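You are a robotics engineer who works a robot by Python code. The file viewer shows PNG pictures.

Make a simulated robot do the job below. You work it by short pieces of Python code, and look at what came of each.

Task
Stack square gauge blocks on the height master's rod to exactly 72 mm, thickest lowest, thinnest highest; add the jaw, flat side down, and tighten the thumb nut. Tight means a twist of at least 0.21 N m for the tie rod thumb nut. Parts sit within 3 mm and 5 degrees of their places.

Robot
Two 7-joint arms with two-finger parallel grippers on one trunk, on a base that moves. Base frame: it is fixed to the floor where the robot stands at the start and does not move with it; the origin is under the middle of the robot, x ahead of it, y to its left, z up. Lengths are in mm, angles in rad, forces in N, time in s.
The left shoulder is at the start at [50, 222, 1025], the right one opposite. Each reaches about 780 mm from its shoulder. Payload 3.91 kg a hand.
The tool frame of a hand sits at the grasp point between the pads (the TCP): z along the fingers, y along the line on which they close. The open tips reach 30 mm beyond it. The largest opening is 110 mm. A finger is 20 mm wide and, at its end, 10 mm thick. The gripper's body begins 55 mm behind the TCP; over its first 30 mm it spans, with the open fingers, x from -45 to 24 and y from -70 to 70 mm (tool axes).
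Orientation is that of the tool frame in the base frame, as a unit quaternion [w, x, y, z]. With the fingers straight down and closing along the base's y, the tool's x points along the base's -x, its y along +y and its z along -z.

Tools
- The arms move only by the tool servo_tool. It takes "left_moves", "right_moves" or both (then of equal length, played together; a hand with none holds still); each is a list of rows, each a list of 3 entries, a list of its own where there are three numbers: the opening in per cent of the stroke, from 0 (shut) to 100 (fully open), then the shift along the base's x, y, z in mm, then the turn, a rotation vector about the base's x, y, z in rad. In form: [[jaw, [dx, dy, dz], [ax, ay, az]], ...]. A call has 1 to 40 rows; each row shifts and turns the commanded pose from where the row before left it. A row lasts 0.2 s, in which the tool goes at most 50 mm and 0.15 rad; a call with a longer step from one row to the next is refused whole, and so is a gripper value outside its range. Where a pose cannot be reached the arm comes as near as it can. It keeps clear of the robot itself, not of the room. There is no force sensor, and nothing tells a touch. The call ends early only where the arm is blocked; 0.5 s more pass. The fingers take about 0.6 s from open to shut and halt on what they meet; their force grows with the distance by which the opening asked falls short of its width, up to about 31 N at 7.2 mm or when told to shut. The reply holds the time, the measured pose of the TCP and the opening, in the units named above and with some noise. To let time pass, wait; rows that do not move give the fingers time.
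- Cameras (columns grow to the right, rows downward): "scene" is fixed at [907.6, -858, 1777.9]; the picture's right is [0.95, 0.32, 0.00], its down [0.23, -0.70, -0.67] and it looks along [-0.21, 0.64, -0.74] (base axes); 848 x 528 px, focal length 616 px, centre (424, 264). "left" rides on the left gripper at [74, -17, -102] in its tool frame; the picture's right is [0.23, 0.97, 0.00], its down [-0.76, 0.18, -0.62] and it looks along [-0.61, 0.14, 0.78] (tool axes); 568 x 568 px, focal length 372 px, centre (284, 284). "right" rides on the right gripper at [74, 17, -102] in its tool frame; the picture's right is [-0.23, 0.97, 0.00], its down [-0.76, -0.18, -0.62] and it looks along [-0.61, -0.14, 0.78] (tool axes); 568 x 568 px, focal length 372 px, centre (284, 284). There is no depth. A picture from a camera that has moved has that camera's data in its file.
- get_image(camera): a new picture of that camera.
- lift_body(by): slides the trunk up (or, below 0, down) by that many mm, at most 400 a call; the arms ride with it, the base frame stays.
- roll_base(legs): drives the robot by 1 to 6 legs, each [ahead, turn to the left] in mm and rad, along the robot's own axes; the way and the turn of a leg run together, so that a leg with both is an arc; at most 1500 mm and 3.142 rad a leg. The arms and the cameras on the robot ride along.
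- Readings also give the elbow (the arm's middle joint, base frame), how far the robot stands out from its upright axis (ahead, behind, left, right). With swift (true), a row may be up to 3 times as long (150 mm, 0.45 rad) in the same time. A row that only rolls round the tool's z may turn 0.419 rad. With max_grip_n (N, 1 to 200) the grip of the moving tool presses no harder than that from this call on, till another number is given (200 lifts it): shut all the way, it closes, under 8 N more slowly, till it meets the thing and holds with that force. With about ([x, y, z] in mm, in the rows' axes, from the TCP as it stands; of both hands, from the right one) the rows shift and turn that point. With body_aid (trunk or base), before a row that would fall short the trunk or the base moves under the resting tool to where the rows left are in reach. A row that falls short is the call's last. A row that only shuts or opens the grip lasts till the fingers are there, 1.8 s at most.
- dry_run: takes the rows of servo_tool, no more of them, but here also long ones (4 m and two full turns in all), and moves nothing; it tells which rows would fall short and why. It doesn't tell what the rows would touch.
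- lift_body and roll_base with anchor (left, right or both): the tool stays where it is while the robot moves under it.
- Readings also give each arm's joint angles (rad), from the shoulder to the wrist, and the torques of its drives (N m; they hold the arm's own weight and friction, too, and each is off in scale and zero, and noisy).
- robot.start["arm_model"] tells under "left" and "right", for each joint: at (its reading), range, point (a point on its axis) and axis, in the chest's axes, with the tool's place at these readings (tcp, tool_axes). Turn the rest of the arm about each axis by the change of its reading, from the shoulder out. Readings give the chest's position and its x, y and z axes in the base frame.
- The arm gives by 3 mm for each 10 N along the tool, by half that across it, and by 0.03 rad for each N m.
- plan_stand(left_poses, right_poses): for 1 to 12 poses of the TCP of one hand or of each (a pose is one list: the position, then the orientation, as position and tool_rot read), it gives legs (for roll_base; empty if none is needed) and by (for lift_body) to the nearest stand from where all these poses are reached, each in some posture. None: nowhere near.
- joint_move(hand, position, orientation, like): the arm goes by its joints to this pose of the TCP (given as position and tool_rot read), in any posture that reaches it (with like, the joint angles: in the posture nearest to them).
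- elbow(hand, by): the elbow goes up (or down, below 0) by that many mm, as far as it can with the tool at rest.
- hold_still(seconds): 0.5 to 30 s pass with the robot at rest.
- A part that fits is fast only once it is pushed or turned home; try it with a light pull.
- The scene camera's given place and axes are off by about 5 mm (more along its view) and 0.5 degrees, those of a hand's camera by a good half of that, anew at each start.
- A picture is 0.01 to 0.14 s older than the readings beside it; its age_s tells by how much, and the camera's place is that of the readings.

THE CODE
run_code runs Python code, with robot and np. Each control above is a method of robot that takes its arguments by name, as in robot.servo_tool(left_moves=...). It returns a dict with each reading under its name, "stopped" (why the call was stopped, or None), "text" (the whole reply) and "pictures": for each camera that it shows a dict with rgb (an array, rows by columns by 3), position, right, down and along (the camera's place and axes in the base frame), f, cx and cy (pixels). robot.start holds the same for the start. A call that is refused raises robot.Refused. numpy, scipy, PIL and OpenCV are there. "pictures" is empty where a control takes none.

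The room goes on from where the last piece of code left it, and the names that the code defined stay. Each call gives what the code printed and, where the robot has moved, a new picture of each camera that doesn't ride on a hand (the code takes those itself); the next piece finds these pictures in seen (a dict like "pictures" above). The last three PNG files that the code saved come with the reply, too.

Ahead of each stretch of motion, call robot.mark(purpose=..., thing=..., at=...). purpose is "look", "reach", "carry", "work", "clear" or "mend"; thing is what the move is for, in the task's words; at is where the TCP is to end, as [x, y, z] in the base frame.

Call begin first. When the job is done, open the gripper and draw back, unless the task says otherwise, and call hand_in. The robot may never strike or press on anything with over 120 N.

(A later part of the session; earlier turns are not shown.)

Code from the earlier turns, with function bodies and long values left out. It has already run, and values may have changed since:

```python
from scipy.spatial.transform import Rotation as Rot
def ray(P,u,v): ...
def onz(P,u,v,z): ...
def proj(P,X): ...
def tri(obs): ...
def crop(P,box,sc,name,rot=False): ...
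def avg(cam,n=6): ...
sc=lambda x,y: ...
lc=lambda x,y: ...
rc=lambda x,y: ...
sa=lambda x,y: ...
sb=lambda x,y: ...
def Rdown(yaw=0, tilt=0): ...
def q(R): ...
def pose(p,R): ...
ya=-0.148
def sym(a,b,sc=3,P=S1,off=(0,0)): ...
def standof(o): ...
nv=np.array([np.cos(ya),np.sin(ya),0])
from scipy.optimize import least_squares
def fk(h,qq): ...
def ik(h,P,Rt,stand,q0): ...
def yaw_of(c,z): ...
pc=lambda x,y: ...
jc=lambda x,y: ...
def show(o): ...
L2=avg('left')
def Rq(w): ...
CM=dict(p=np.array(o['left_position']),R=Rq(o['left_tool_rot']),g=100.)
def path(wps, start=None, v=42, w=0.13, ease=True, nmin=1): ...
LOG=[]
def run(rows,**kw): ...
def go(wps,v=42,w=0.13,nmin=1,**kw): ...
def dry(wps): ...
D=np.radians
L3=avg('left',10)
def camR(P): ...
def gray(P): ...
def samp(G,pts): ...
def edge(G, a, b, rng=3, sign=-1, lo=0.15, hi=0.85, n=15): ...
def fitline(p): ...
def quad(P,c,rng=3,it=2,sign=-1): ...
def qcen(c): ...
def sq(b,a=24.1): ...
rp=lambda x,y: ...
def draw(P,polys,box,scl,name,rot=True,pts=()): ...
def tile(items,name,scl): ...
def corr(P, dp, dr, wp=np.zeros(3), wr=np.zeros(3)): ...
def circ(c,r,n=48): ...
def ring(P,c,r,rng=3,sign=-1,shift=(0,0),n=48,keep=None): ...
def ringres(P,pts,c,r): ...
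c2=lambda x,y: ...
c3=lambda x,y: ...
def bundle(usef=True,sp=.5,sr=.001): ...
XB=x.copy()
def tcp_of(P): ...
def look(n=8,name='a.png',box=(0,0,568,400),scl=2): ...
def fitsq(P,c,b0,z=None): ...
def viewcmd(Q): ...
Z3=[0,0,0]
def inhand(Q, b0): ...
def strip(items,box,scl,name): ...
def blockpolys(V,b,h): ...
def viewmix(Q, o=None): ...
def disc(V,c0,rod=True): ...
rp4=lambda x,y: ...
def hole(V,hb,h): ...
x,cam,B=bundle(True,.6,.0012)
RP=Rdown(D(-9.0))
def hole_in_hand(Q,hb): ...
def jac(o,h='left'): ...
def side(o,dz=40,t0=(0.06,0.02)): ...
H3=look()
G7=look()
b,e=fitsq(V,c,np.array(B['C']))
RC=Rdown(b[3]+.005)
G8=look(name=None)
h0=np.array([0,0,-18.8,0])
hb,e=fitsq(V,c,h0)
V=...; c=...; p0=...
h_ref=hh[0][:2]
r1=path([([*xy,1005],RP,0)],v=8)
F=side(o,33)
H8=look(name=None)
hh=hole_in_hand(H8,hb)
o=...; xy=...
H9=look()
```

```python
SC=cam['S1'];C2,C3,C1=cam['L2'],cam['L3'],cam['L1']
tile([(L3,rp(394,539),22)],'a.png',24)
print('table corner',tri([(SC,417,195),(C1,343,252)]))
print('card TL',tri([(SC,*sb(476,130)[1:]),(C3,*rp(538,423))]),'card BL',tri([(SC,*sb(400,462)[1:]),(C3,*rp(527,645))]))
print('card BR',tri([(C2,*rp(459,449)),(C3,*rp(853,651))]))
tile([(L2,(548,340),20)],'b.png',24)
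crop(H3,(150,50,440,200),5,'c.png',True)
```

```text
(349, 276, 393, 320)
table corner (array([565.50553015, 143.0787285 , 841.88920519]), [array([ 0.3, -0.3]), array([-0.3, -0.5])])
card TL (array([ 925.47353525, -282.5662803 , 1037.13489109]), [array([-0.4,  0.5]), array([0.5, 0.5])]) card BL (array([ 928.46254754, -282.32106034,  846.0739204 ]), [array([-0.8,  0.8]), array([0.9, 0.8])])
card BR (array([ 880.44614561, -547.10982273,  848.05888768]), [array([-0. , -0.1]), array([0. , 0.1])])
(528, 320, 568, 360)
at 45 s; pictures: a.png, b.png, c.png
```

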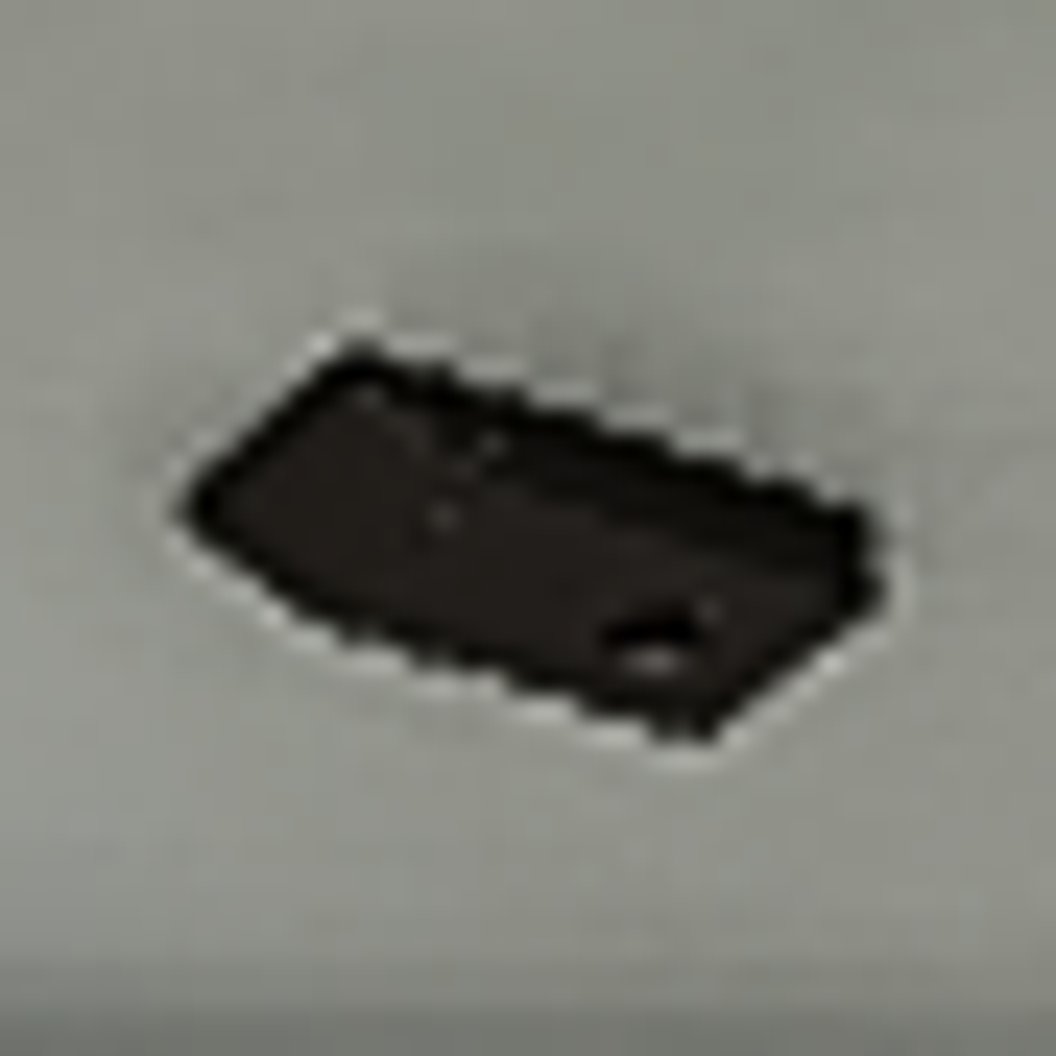

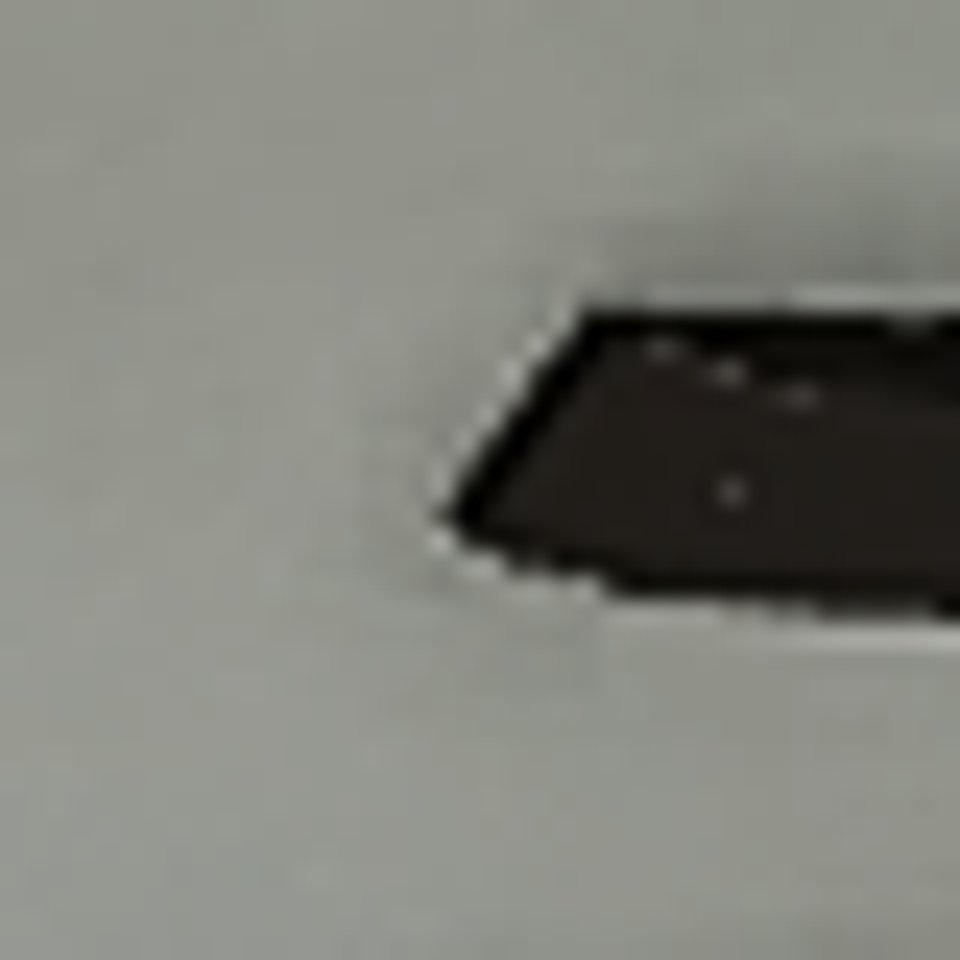

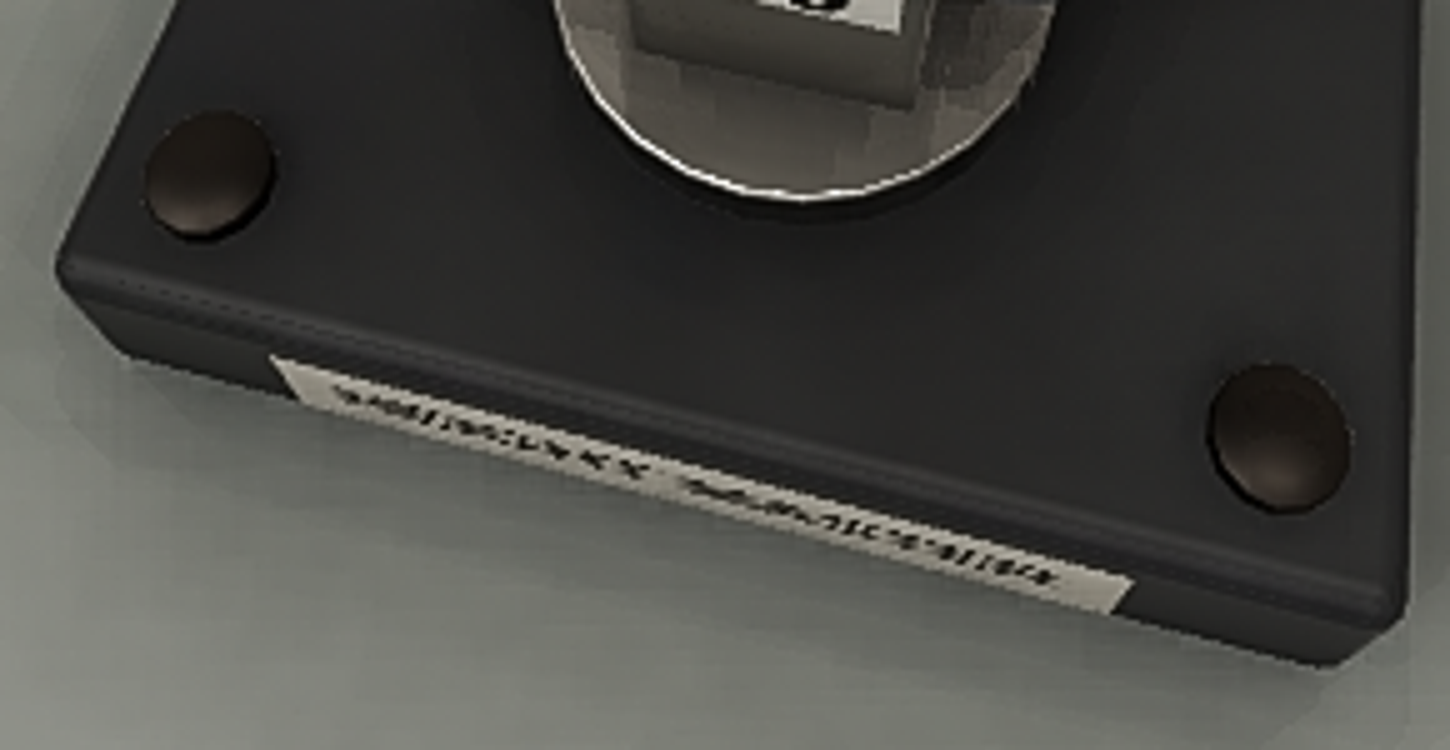

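```python
j3=lambda x,y:(C3,349+x/24,276+y/24);js=lambda x,y:(SC,615+x/20,345+y/20)
for n,ob in dict(backN=[j3(885,598),js(590,240)],backF=[j3(700,745),js(800,428)],tipN=[j3(355,340),js(195,562)],tipF=[j3(172,512),js(412,760)],hole=[j3(655,640),js(598,397)]).items(): print(n,tri(ob))
print('nut',[onz(SC,560+512/20,432+493/20,z).round(1) for z in(860,865,870)])
print([onz(SC,560+a/20,432+b/20,865).round(1) for a,b in((335,470),(695,520),(490,325),(540,660))])
for (u,v) in((417,195),(160,527),(300,346)): X=onz(SC,u,v,846);print(X.round(),X@nv)
c0=np.array([201.6,-149.5]);hd=-.787
for d in(200,215,230,250):
    c=c0+d*np.array([np.cos(hd),np.sin(hd)]);st=(*c,hd,146);print(d,c.round(),c@nv[:2])
    q0=np.array(LOG[-1]['left_joint angles'])
    for n,P,yw in[('jaw',[1089,-172,877],55),('jawhi',[1089,-172,940],55),('jaw',[1089,-172,877],-125),('nut',[1015,-378,880],-9),('nuthi',[1015,-378,1090],-9),('rod',[669,-478,1020],-9),('rod',[669,-478,985],-9)]:
        qq,e,pts=ik('left',P,Rdown(D(yw)),st,q0);q0=qq;print('  ',n,yw,qq.round(2),round(e,1),pts[3].round())
```

```text
backN (array([1092.2914038 , -158.12249321,  854.78530382]), [array([0.3, 0.2]), array([-0.2,  0.3])])
backF (array([1111.45567945, -172.5797097 ,  855.30539301]), [array([0.1, 0.1]), array([-0.1,  0.2])])
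tipN (array([1063.72554861, -196.85098134,  846.6606824 ]), [array([0.2, 0.1]), array([-0.1,  0.2])])
tipF (array([1083.54791043, -212.11049234,  848.20182597]), [array([0., 0.]), array([-0.,  0.])])
hole (array([1094.0601306 , -175.68513442,  856.24974639]), [array([0.2, 0.2]), array([-0.2,  0.2])])
nut [array([1019. , -380.1,  860. ]), array([1018.4, -382.7,  865. ]), array([1017.8, -385.3,  870. ])]
[array([1005. , -385.1,  865. ]), array([1032.2, -380.5,  865. ]), array([1014.7, -369.3,  865. ]), array([1022.4, -395.7,  865. ])]
[567. 137. 846.] 540.2475867618516
[ 440. -677.  846.] 535.0204339543392
[ 495. -321.  846.] 537.1235290430974
200 [ 343. -291.] 381.97992825764874
   jaw 55 [ 1.16  1.1  -1.25  0.71  1.49 -1.4   1.33] 0.0 [ 817.  -88. 1117.]
   jawhi 55 [ 1.37  1.17 -1.4   0.8   1.52 -1.51  1.37] 0.0 [ 818.  -75. 1148.]
   jaw -125 [ 1.16  1.1  -1.25  0.71  1.49 -1.4  -1.81] 0.0 [ 817.  -88. 1117.]
   nut -9 [ 1.3   0.86 -1.44  1.01  1.46 -1.41  0.77] 0.0 [ 829. -163. 1118.]
   nuthi -9 [ 1.88  0.85 -1.75  0.99  1.71 -1.73  0.76] 0.0 [ 827. -164. 1232.]
   rod -9 [ 1.86  0.62 -1.75  2.05  1.77 -1.45  2.03] 0.0 [ 819. -233. 1240.]
   rod -9 [ 1.75  0.62 -1.76  2.06  1.66 -1.43  2.05] 0.0 [ 823. -237. 1213.]
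215 [ 353. -302.] 394.02031654032277
   jaw 55 [ 1.12  1.18 -1.25  0.82  1.51 -1.39  1.37] 0.0 [ 821.  -78. 1120.]
   jawhi 55 [ 1.35  1.24 -1.39  0.9   1.53 -1.51  1.4 ] 0.0 [ 821.  -67. 1149.]
   jaw -125 [ 1.13  1.18 -1.25  0.82  1.51 -1.39 -1.77] 0.0 [ 821.  -78. 1120.]
   nut -9 [ 1.29  0.92 -1.45  1.11  1.46 -1.41  0.82] 0.0 [ 839. -155. 1119.]
   nuthi -9 [ 1.9   0.91 -1.76  1.1   1.72 -1.73  0.81] 0.0 [ 837. -156. 1232.]
   rod -9 [ 1.87  0.63 -1.75  2.11  1.78 -1.45  2.08] 0.0 [ 830. -240. 1242.]
   rod -9 [ 1.76  0.63 -1.76  2.12  1.66 -1.43  2.1 ] 0.0 [ 834. -245. 1215.]
230 [ 364. -312.] 406.06070482299697
   jaw 55 [ 1.08  1.24 -1.23  0.92  1.52 -1.38  1.4 ] 0.0 [ 825.  -70. 1123.]
   jawhi 55 [ 1.32  1.3  -1.37  0.99  1.54 -1.5   1.43] 0.0 [ 824.  -60. 1150.]
   jaw -125 [ 1.08  1.24 -1.23  0.92  1.53 -1.38 -1.74] 0.0 [ 825.  -70. 1123.]
   nut -9 [ 1.28  0.98 -1.45  1.2   1.46 -1.4   0.85] 0.0 [ 848. -148. 1121.]
   nuthi -9 [ 1.92  0.97 -1.77  1.19  1.72 -1.73  0.85] 0.0 [ 846. -149. 1231.]
   rod -9 [ 1.88  0.63 -1.75  2.16  1.78 -1.44  2.12] 0.0 [ 840. -248. 1244.]
   rod -9 [ 1.77  0.63 -1.76  2.17  1.66 -1.42  2.15] 0.0 [ 845. -253. 1216.]
250 [ 378. -327.] 422.11455586656245
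   jaw 55 [ 1.    1.32 -1.18  1.03  1.54 -1.36  1.43] 0.0 [ 829.  -62. 1128.]
   jawhi 55 [ 1.25  1.38 -1.31  1.09  1.54 -1.5   1.46] 0.0 [ 827.  -53. 1152.]
   jaw -125 [ 1.01  1.32 -1.19  1.03  1.54 -1.36 -1.71] 0.0 [ 829.  -62. 1128.]
   nut -9 [ 1.26  1.05 -1.44  1.32  1.46 -1.39  0.9 ] 0.0 [ 858. -141. 1123.]
   nuthi -9 [ 1.95  1.04 -1.77  1.31  1.72 -1.74  0.89] 0.0 [ 857. -142. 1229.]
   rod -9 [ 1.9   0.64 -1.75  2.23  1.79 -1.42  2.18] 0.0 [ 854. -259. 1248.]
   rod -9 [ 1.78  0.64 -1.77  2.24  1.66 -1.41  2.21] 0.0 [ 859. -265. 1219.]
at 45 s; pictures: none, as the robot has not moved
```

```python
robot.mark(purpose='clear',thing='14 mm gauge block',at=[671,-478,1020])
run([[38,Z3,Z3]])
p0=CM['p'].copy();RJ=Rdown(D(53.5))
roll=215*np.array([np.cos(-.787),np.sin(-.787),0])
wps=[([p0[0],p0[1],1005],RP,38),([685,-440,1030],RP,38),([770,-210,1020],Rdown(D(22)),38),(np.array([1080,-184,975])-roll,RJ,38)]
dr=robot.dry_run(left_moves=path(wps));print(dr['text'])
if 'every row is in reach' in dr['text']:
    robot.mark(purpose='reach',thing='jaw',at=[1091,-179,878])
    o=go(wps)
    print(o['robot x, y, heading'],o['chest position'],o['chest axes'])
```

```text
t 45.3 stop None pos [669.8, -477.7, 966.3] err [-0.9  0.3  0.5] [0.002 0.002 0.001] w 41.3 q [1.689, 0.255, -1.88, 1.038, 1.815, -1.395, 1.372] elb [637.4, -195.6, 1203.4] tq [16.53, 0.34, 4.98, -1.08, 0.1, 0.03, 0.04]
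every row is in reach
t 48.8 stop None pos [926.6, -32.7, 977.3] err [-1.6 -1.   2.3] [-0.003  0.001 -0.003] w 41.3 q [1.836, 1.248, -2.016, 0.997, 1.749, -1.452, 1.438] elb [667.6, 87.9, 1194.2] tq [10.36, -2.21, 4.96, -0.55, 0.02, 0.14, 0.08]
[204.9, -150.0, -0.787] [201.5, -149.6, 1175.9] [[0.7063, -0.7079, 0.0], [0.7079, 0.7063, 0.0001], [-0.0001, 0.0, 1.0]]
at 49 s; pictures: scene
```

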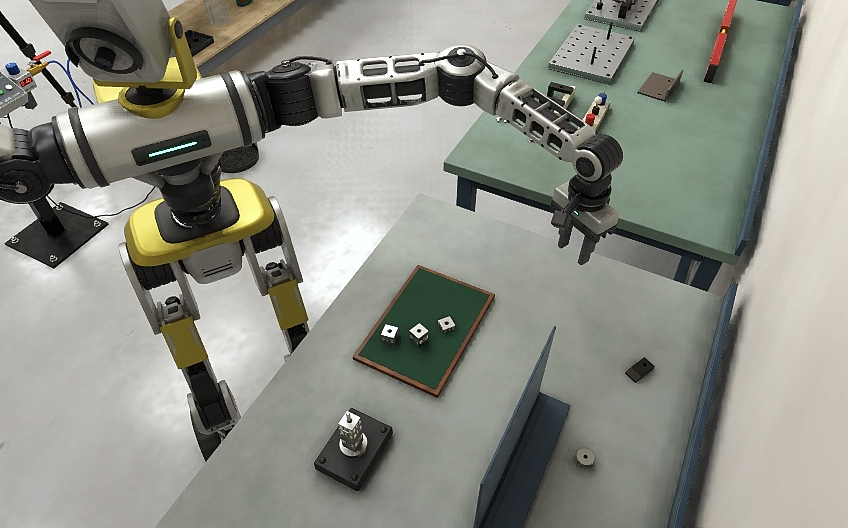

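```python
R2=avg('right',3);crop(R2,(0,0,568,400),2,'a.png',True)
print(robot.plan_stand(left_poses=[pose([1091,-179,878],RJ),pose([1019,-381,880],Rdown(D(81)))])['text'])
```

```text
legs: None
by: None
at 49 s; pictures: scene, a.png
```

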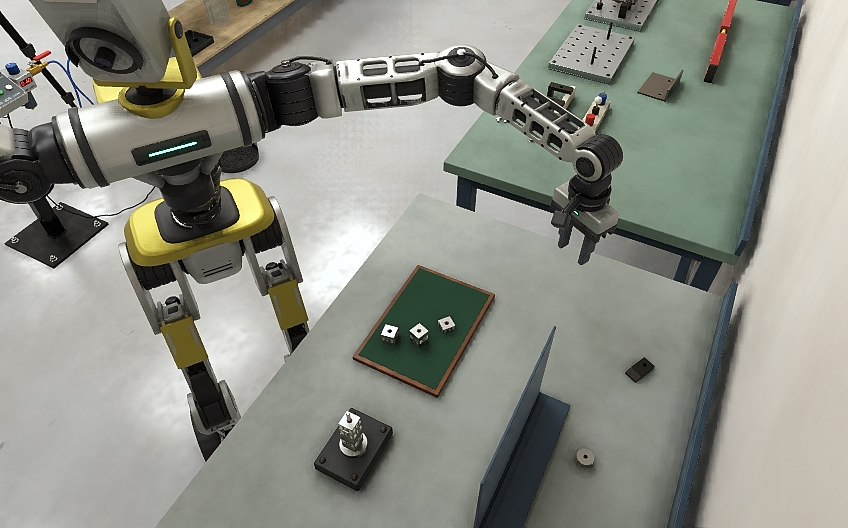

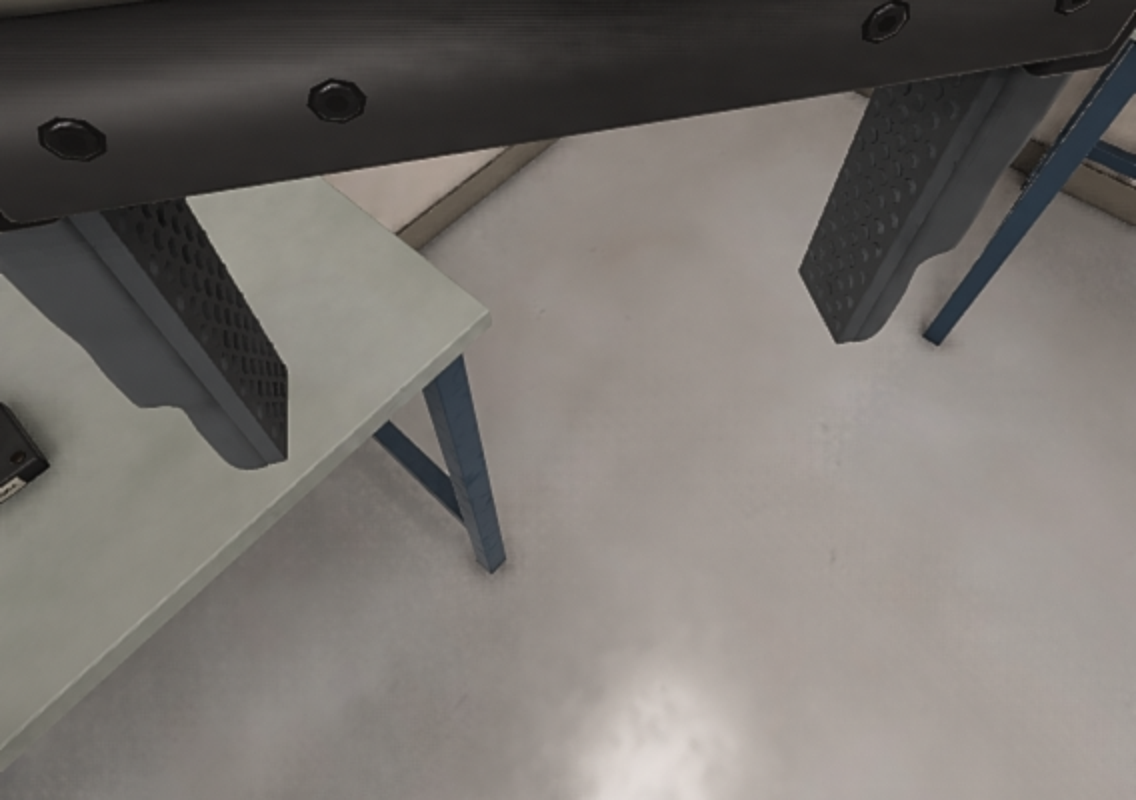

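```python
def st_rel(o):
    s_=standof(o)
    if s_ is None: return None
    c=np.array([201.5,-149.6])+Rot.from_euler('z',-.787).apply([s_[0],s_[1],0])[:2]
    return s_,'n',round(c@nv[:2]),'theta',round(np.degrees(-.787+s_[2]-ya))
print('jaw',st_rel(robot.plan_stand(left_poses=[pose([1091,-179,878],RJ)])))
print('jaw hi',st_rel(robot.plan_stand(left_poses=[pose([1091,-179,978],RJ)])))
print('nut',st_rel(robot.plan_stand(left_poses=[pose([1019,-381,880],Rdown(D(81)))])))
print('nut -9',st_rel(robot.plan_stand(left_poses=[pose([1019,-381,880],Rdown(D(-9)))])))
for d in(50,100,150,200,250,300):
    p=np.array([950,-20,977])+d*np.array([.706,-.708,0])
    print(d,st_rel(robot.plan_stand(left_poses=[pose(p,RJ)])))
S3=corr(avg('scene'),XB[6:9],XB[9:12])
# outline of the hip cover in the robot's frame, drawn at the height found earlier
Rb=Rot.from_euler('z',-.787)
for n,(u,v) in dict(frontL=(262,226),side=(272,212),frontM=(205,255),frontR=(140,266),hipL=(278,225),thighL=(300,275)).items():
    print(n,[Rb.inv().apply(onz(S3,u,v,z)-[201.5,-149.6,0]).round() for z in(860,883,900)])
crop(S3,(100,150,340,360),5,'a.png')
```

```text
jaw None
jaw hi None
nut ((150, 0, -1.05, -100.0), 'n', 342, 'theta', -97)
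nut -9 ((150, 0, -1.05, -100.0), 'n', 342, 'theta', -97)
50 ((75, 75, -0.26, 0.0), 'n', 326, 'theta', -52)
100 ((75, 75, -0.26, 0.0), 'n', 326, 'theta', -52)
150 ((75, 75, -0.52, 0.0), 'n', 326, 'theta', -66)
200 ((75, 75, -0.52, 0.0), 'n', 326, 'theta', -66)
250 None
300 None
frontL [array([  7., 115., 860.]), array([ 32., 112., 883.]), array([ 51., 110., 900.])]
side [array([-25., 147., 860.]), array([  0., 144., 883.]), array([ 20., 141., 900.])]
frontM [array([ 37., -13., 860.]), array([ 61., -13., 883.]), array([ 79., -13., 900.])]
frontR [array([   8., -137.,  860.]), array([  33., -134.,  883.]), array([  52., -131.,  900.])]
hipL [array([ 20., 146., 860.]), array([ 44., 143., 883.]), array([ 63., 140., 900.])]
thighL [array([176., 142., 860.]), array([197., 138., 883.]), array([212., 136., 900.])]
at 49 s; pictures: scene, a.png
```

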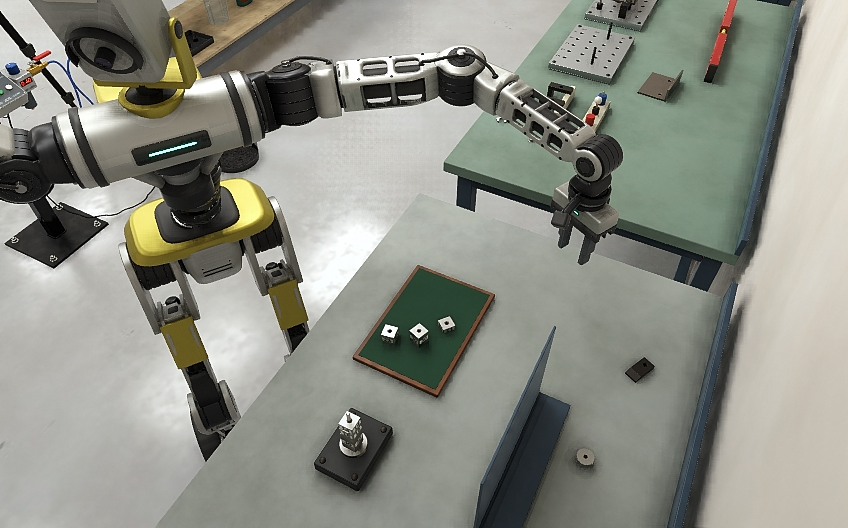

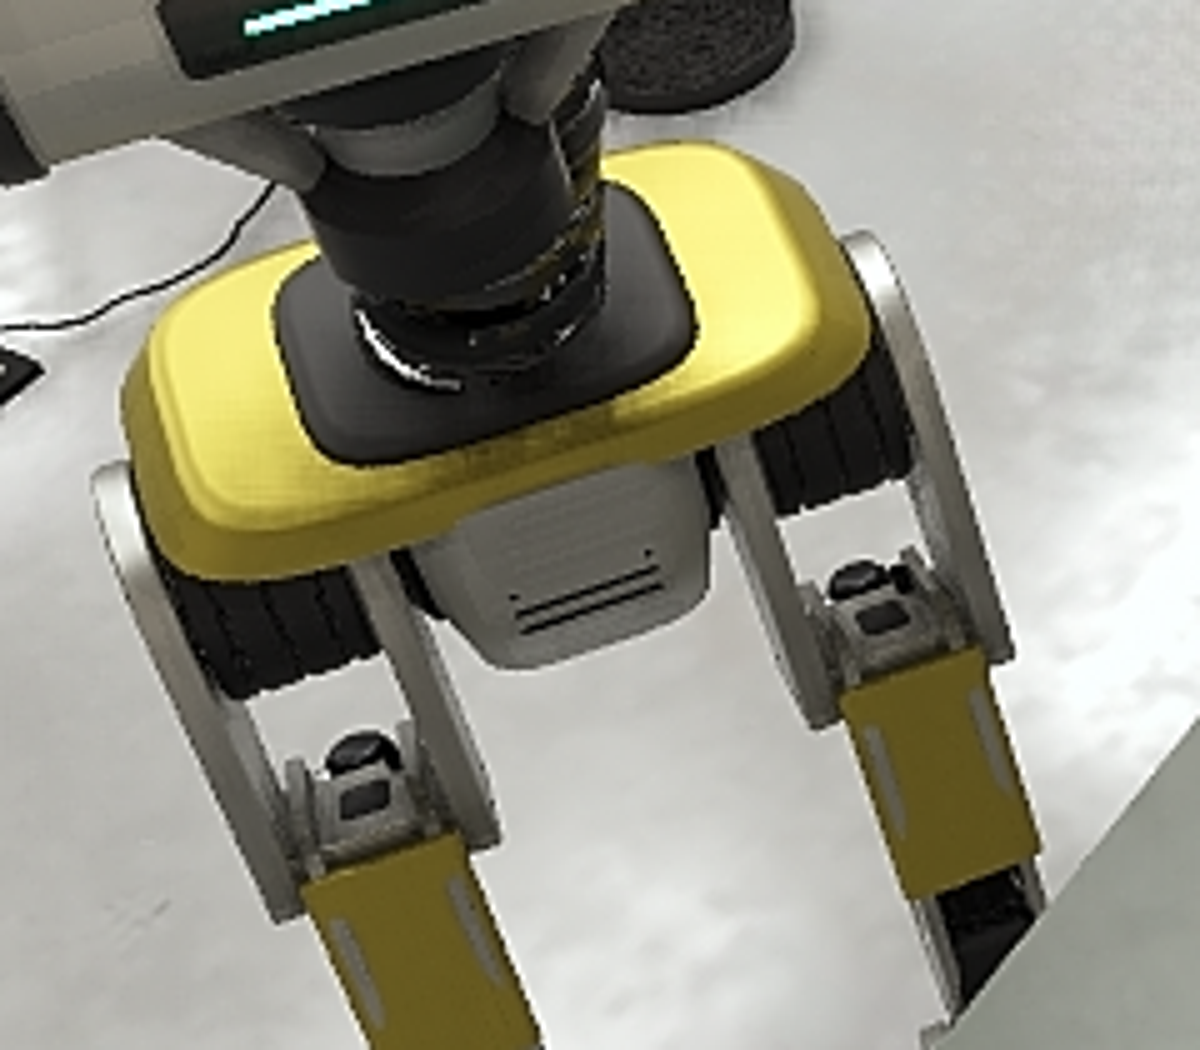

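```python
def inrobot(P,c,hd):
    Rb=Rot.from_euler('z',-hd);Q=dict(P);Q['position']=Rb.apply(P['position']-[c[0],c[1],0])
    for k in('right','down','along'):Q[k]=Rb.apply(P[k])
    return Q
S3r=inrobot(S3,(201.5,-149.6),-.787)
th=-.787-ya
for n,a,b_ in[('cov out',(302,880),(982,650)),('cov in',(458,832),(842,692)),('plate out',(275,922),(1013,660)),('plate in',(500,845),(810,728)),('screw',(514,597),(648,552)),('notch',(458,520),(622,465)),('corner',(200,578),(850,375)),('hip',(110,470),(858,238)),('led',(248,28),(372,-8))]:
    X,e=sym(a,b_,5,S3r,(100,150));print(n,X,e,'n-offset',round(X[0]*np.cos(th)-abs(X[1])*np.sin(th)))
```

```text
cov out [1041.    6. 1818.] 0.4 n-offset 839
cov in [1275.   24. 2080.] 0.2 n-offset 1038
plate out [ 802.  -35. 1548.] 0.2 n-offset 665
plate in [ 846.  -12. 1598.] 0.3 n-offset 686
screw [ 9709.   253. 10365.] 0.2 n-offset 7944
notch [ 904.   -3. 1684.] 0.0 n-offset 727
corner [ 908.  -13. 1689.] 0.2 n-offset 737
hip [1670.   99. 2345.] 0.3 n-offset 1400
led [ 984.   -0. 1764.] 0.0 n-offset 790
at 49 s; pictures: none, as the robot has not moved
```

```python
S1r=dict(SC);S1r['position']=SC['position']-[0,0,1025.1]
S3c=dict(S3r);S3c['position']=S3r['position']-[0,0,1175.5]
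a1=lambda x,y:(S1r,70+x/7,130+y/7);a3=lambda x,y:(S3c,100+x/5,150+y/5)
for n,ob in dict(screwR=[a1(711,746),a3(514,597)],screwL=[a1(802,640),a3(648,552)],led=[a1(762,55),a3(248,28)],notchR=[a1(680,655),a3(458,520)]).items():
    X,e=tri(ob);print(n,(X+[0,0,1175.5]).round(),e)
print(sym((711,746),(802,640),7,SC,(70,130)))
def byscale(a,b,w):
    o1,d1=ray(S3r,100+a[0]/5,150+a[1]/5);o2,d2=ray(S3r,100+b[0]/5,150+b[1]/5)
    k1=w/( d2[1]*d1[2]/d2[2]-d1[1]);return (o1+k1*d1).round()
for n,a,b_,w in[('cov out',(302,880),(982,650),294),('cov in',(458,832),(842,692),180)]: print(n,byscale(a,b_,w))
for z in (690,700,710,720,730,740):
    print(z,[onz(SC,70+x/7,130+y/7,z).round() for x,y in((400,850),(500,825),(100,730))],[onz(S3r,100+x/5,150+y/5,z+150.4).round() for x,y in((215,582),(165,560),(300,570),(850,378),(868,330))])
```

```text
screwR [-15. -25. 809.] [array([7.7, 7.7]), array([ -2.6, -12. ])]
screwL [-15.  33. 808.] [array([7.4, 7.6]), array([ -2.5, -11.8])]
led [ 115.  -36. 1174.] [array([-0.2, -0.3]), array([0.1, 0.5])]
notchR [ -3. -34. 868.] [array([7. , 7.3]), array([ -2.4, -11.2])]
(array([-25., -29., 686.]), np.float64(0.2))
cov out [  73. -146.  742.]
cov in [  8. -89. 665.]
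690 [array([ -96., -109.,  690.]), array([-70., -88., 690.]), array([-234.,  -92.,  690.])] [array([  -9., -135.,  840.]), array([ -31., -151.,  840.]), array([  -0., -102.,  840.]), array([ -7., 133., 840.]), array([-33., 150., 840.])]
700 [array([ -86., -116.,  700.]), array([-61., -95., 700.]), array([-223.,  -99.,  700.])] [array([   2., -133.,  850.]), array([ -20., -149.,  850.]), array([  11., -101.,  850.]), array([  3., 132., 850.]), array([-22., 148., 850.])]
710 [array([ -77., -123.,  710.]), array([ -52., -102.,  710.]), array([-213., -106.,  710.])] [array([  13., -132.,  860.]), array([  -9., -148.,  860.]), array([  21., -100.,  860.]), array([ 14., 131., 860.]), array([-11., 147., 860.])]
720 [array([ -68., -130.,  720.]), array([ -43., -109.,  720.]), array([-202., -113.,  720.])] [array([  23., -130.,  870.]), array([   2., -146.,  870.]), array([ 32., -99., 870.]), array([ 25., 129., 870.]), array([  0., 145., 870.])]
730 [array([ -59., -137.,  730.]), array([ -34., -116.,  730.]), array([-192., -120.,  730.])] [array([  34., -129.,  880.]), array([  13., -144.,  880.]), array([ 43., -98., 880.]), array([ 36., 128., 880.]), array([ 11., 143., 880.])]
740 [array([ -49., -144.,  740.]), array([ -25., -124.,  740.]), array([-181., -127.,  740.])] [array([  45., -127.,  890.]), array([  24., -143.,  890.]), array([ 54., -97., 890.]), array([ 47., 126., 890.]), array([ 22., 142., 890.])]
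at 49 s; pictures: none, as the robot has not moved
```

```python
o0=LOG[-1]
o=robot.roll_base(legs=[[190,0]]);print(o['text'])
dp=np.array(o['left_position'])-np.array(o0['left_position']);print(dp)
P=avg('left',2);p,R=tcp_of(P)
CM['p']=(np.array(o['left_position'])+p)/2+[.8,0,-1];CM['R']=Rot.concatenate([R,Rq(o['left_tool_rot'])]).mean();LOG.append(o)
J1=look()
```

```text
clock: 54.8
left_position: [1047.4, -152.3, 975.8]
left_tool_rot: [0.001, -0.45, 0.893, 0.0]
left_width: 41.3
left_joint angles: [1.834, 1.25, -2.016, 0.997, 1.745, -1.45, 1.438]
left_joint torques: [9.88, -2.65, 4.95, -0.7, 0.1, 0.05, 0.04]
left_elbow: [787.6, -30.7, 1196.1]
right_position: [302.0, -735.6, 1340.9]
right_tool_rot: [-0.001, 0.383, 0.924, 0.0]
right_width: 110.1
right_joint angles: [-0.021, 2.377, 0.564, 1.482, -0.716, 1.998, -2.78]
right_joint torques: [6.93, 9.11, 4.0, -3.1, 0.04, -0.02, -0.02]
right_elbow: [73.1, -616.5, 1395.1]
trunk travel left (down, up): [-418.0, 65.0]
robot x, y, heading: [320.4, -271.8, -0.787]
stands out: [489.0, 293.0, 644.0, 492.0]
chest position: [321.0, -269.3, 1175.7]
chest axes: [[0.7063, -0.7079, 0.0], [0.7079, 0.7063, 0.0], [0.0, 0.0, 1.0]]
stopped in leg 1: the robot was blocked (the scanner: something stands in the base's way); the commanded pose is now the measured one
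[ 120.8 -119.6   -1.5]
camTCP [1048.6  -153.22  976.5 ] vs cmd [-0.2  -0.46  1.35] [-0.0009 -0.0002 -0.0001]
at 55 s; pictures: scene, a.png
```

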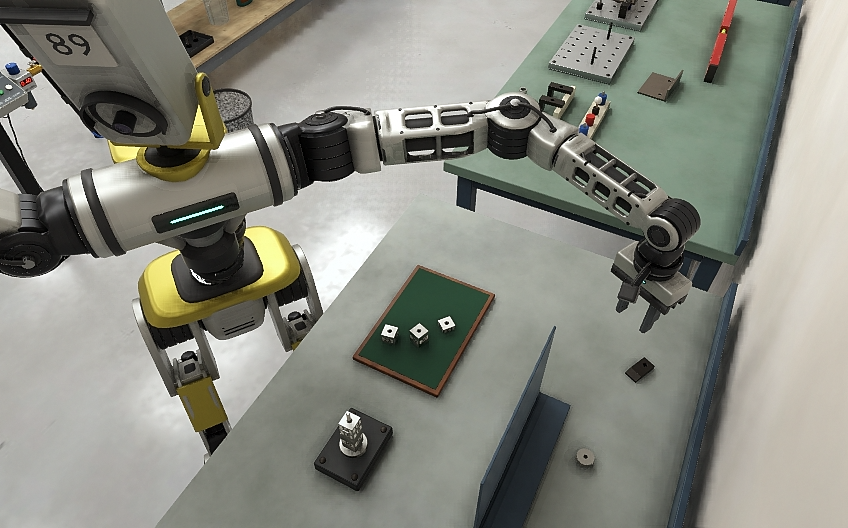

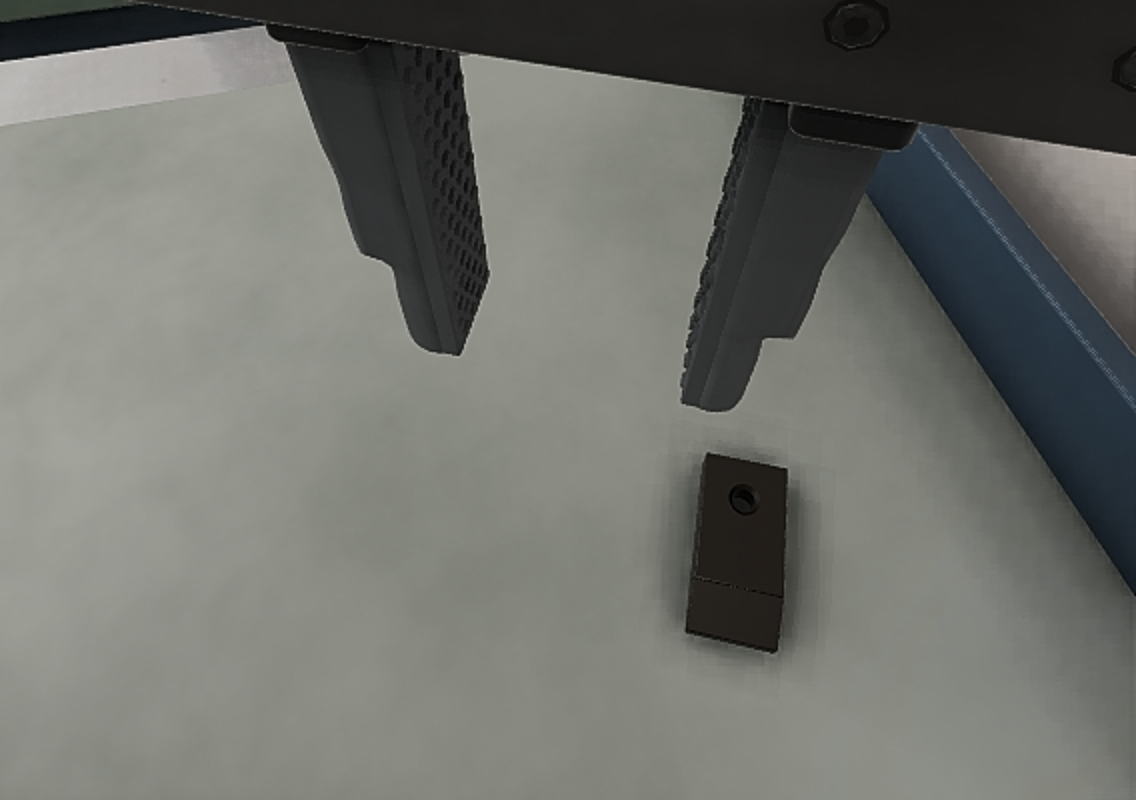

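```python
V=viewmix(J1)
cj=quad(V,[rp4(707,453),rp4(788,468),rp4(783,598),rp4(692,577)],2,sign=1)
cj_all=quad(V,[rp4(707,453),rp4(788,468),rp4(777,653),rp4(686,632)],3,sign=1)
draw(V,[cj,cj_all],(160,60,240,185),10,'b.png')
for z in(854.5,855.5,856.5):
    X=np.array([onz(V,*a,z) for a in cj]);print(z,X[:,:2].round(1).tolist(),[round(np.linalg.norm(X[i]-X[i-1]),2) for i in range(4)],onz(V,*rp4(744,499),z).round(1),np.degrees(np.arctan2(*(X[0]+X[1]-X[2]-X[3])[1::-1])))
print([onz(V,*a,846.5).round(1) for a in cj_all[2:]])
for by in(150,100,50,0):
    qq,e,pts=ik('left',[1091,-179,878],RJ,(321,-269.3,-.787,by),np.array(o['left_joint angles']));print(by,qq.round(2),round(e,1),pts[3].round())
dry([([1091,-179,915],RJ,38),([1091,-179,878],RJ,38)])
```

```text
854.5 [[1090.5, -155.8], [1110.8, -170.3], [1089.6, -200.0], [1069.1, -185.5]] [np.float64(36.59), np.float64(24.9), np.float64(36.45), np.float64(25.08)] [1094.1 -172.9  854.5] 54.37039985735624
855.5 [[1090.2, -156.1], [1110.4, -170.5], [1089.3, -200.0], [1068.9, -185.7]] [np.float64(36.42), np.float64(24.78), np.float64(36.28), np.float64(24.96)] [1093.7 -173.1  855.5] 54.370399857356354
856.5 [[1089.8, -156.4], [1109.9, -170.7], [1089.0, -200.1], [1068.6, -185.9]] [np.float64(36.25), np.float64(24.67), np.float64(36.11), np.float64(24.85)] [1093.4 -173.3  856.5] 54.37039985735646
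[array([1084. , -210.6,  846.5]), array([1063.1, -195.7,  846.5])]
150 [ 1.27  0.78 -0.93  0.15  1.12 -1.42  1.06] 0.7 [ 806. -161. 1120.]
100 [ 1.36  0.93 -1.28  0.42  1.41 -1.51  1.2 ] 0.0 [ 809. -122. 1090.]
50 [ 1.5   0.97 -1.4   0.48  1.46 -1.59  1.23] 0.0 [ 810. -113. 1066.]
0 [ 1.64  0.95 -1.48  0.45  1.46 -1.67  1.22] 0.0 [ 810. -118. 1041.]
every row is in reach
at 55 s; pictures: scene, b.png
```

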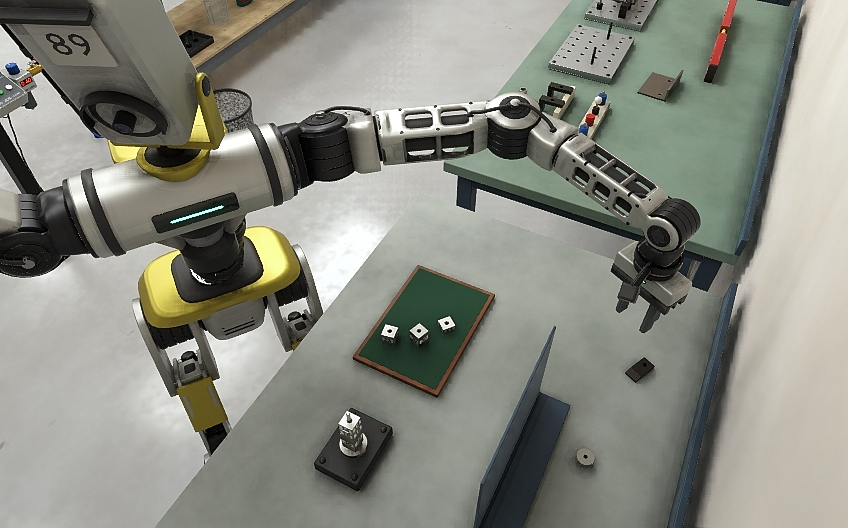

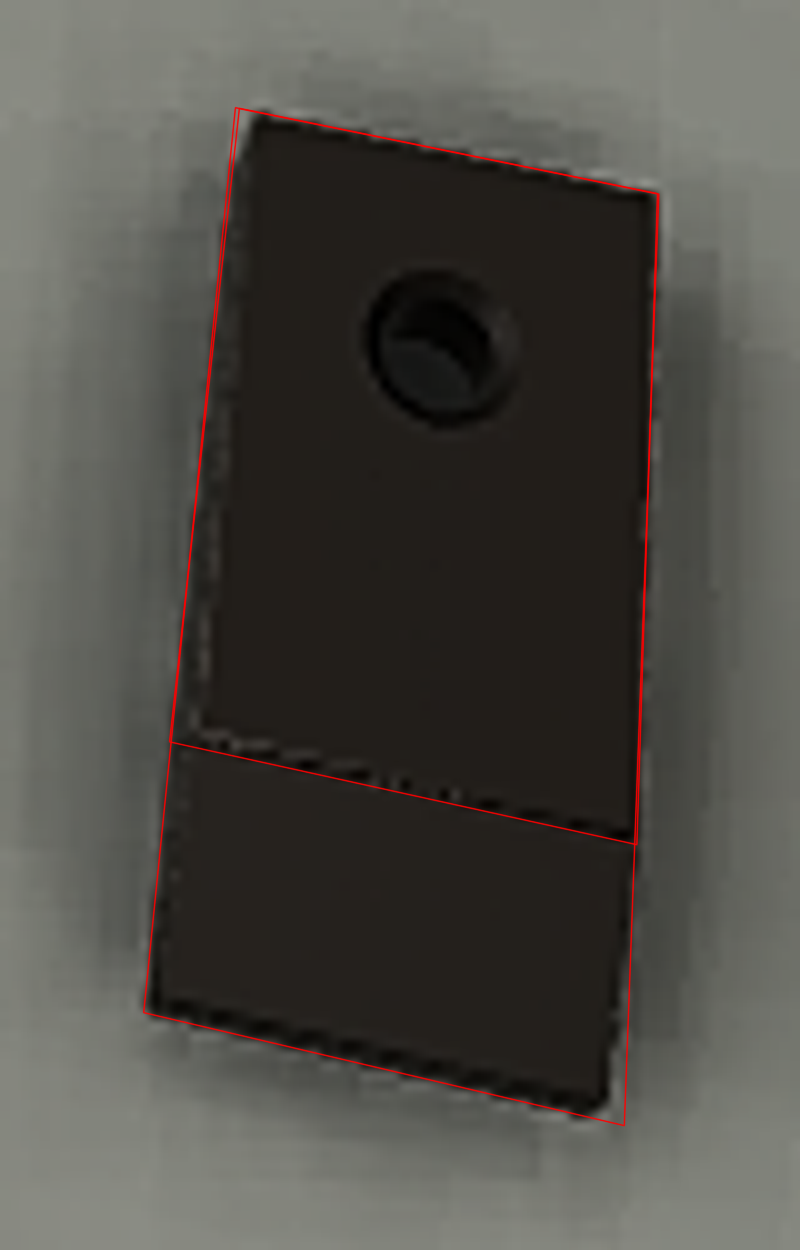

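```python
robot.mark(purpose='reach',thing='jaw',at=[1092,-175,878])
o0=LOG[-1];o=robot.lift_body(by=-55);print(o['stopped'],o['left_position'],o['chest position'],o['left_joint angles'])
CM['p']=CM['p']+[0,0,-55];LOG.append(o);print(np.array(o['left_position'])-CM['p'])
RJ=Rdown(D(54.4))
go([([1092,-175.3,903],RJ,38)],v=22)
J2=look()
```

```text
None [1047.9, -151.9, 920.9] [320.2, -270.7, 1120.2] [1.843, 1.25, -2.026, 1.0, 1.749, -1.45, 1.438]
[-0.90033618  0.85783309  0.75098252]
t 57.2 stop None pos [1090.7, -174.5, 903.7] err [-1.3  0.8  0.7] [-0.002 -0.001 -0.001] w 41.3 q [1.628, 0.962, -1.965, 0.476, 1.897, -1.445, 1.222] elb [810.3, -116.0, 1123.2] tq [12.01, -0.67, 2.83, -1.56, 0.19, -0.03, 0.06]
camTCP [1092.2  -175.84  904.72] vs cmd [ 0.2  -0.54  1.72] [-0.0018  0.0017 -0.0003]
at 57 s; pictures: scene, a.png
```

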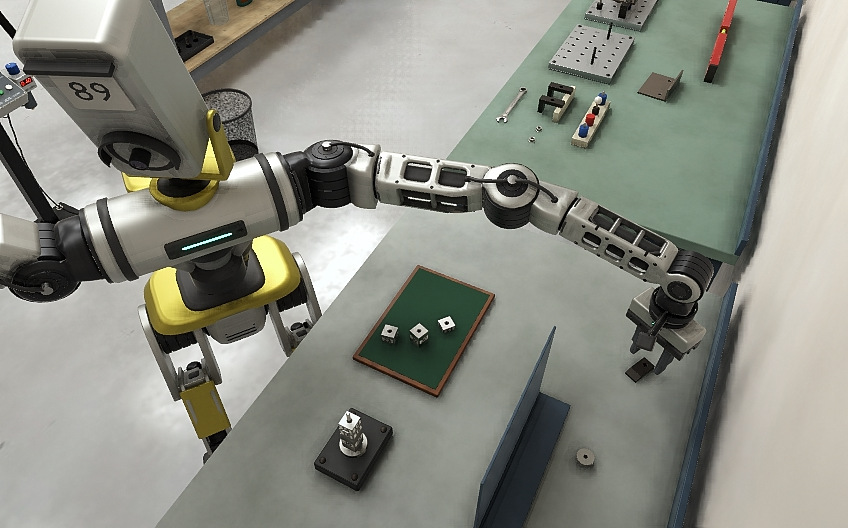

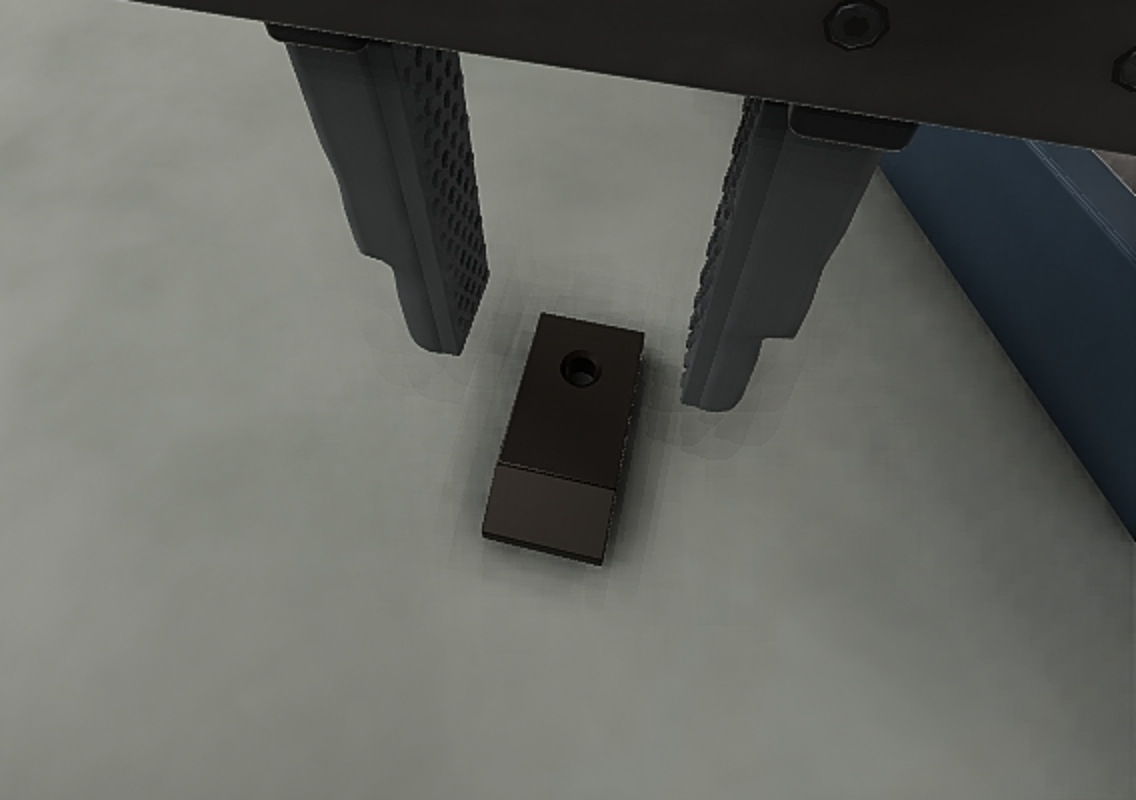

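```python
def boost(P,g=3.5,gam=.7):
    Q=dict(P);Q['rgb']=(255*np.clip(P['rgb'].astype(float)*g/255,0,1)**gam).astype(np.uint8);return Q
VJ1=viewmix(J1,LOG[-3]);VJ2=viewmix(J2)
crop(boost(J2,2.5),(235,105,335,255),9,'a.png');crop(boost(J1,2.5),(165,65,235,185),11,'b.png')
```

```text
at 57 s; pictures: a.png, b.png
```

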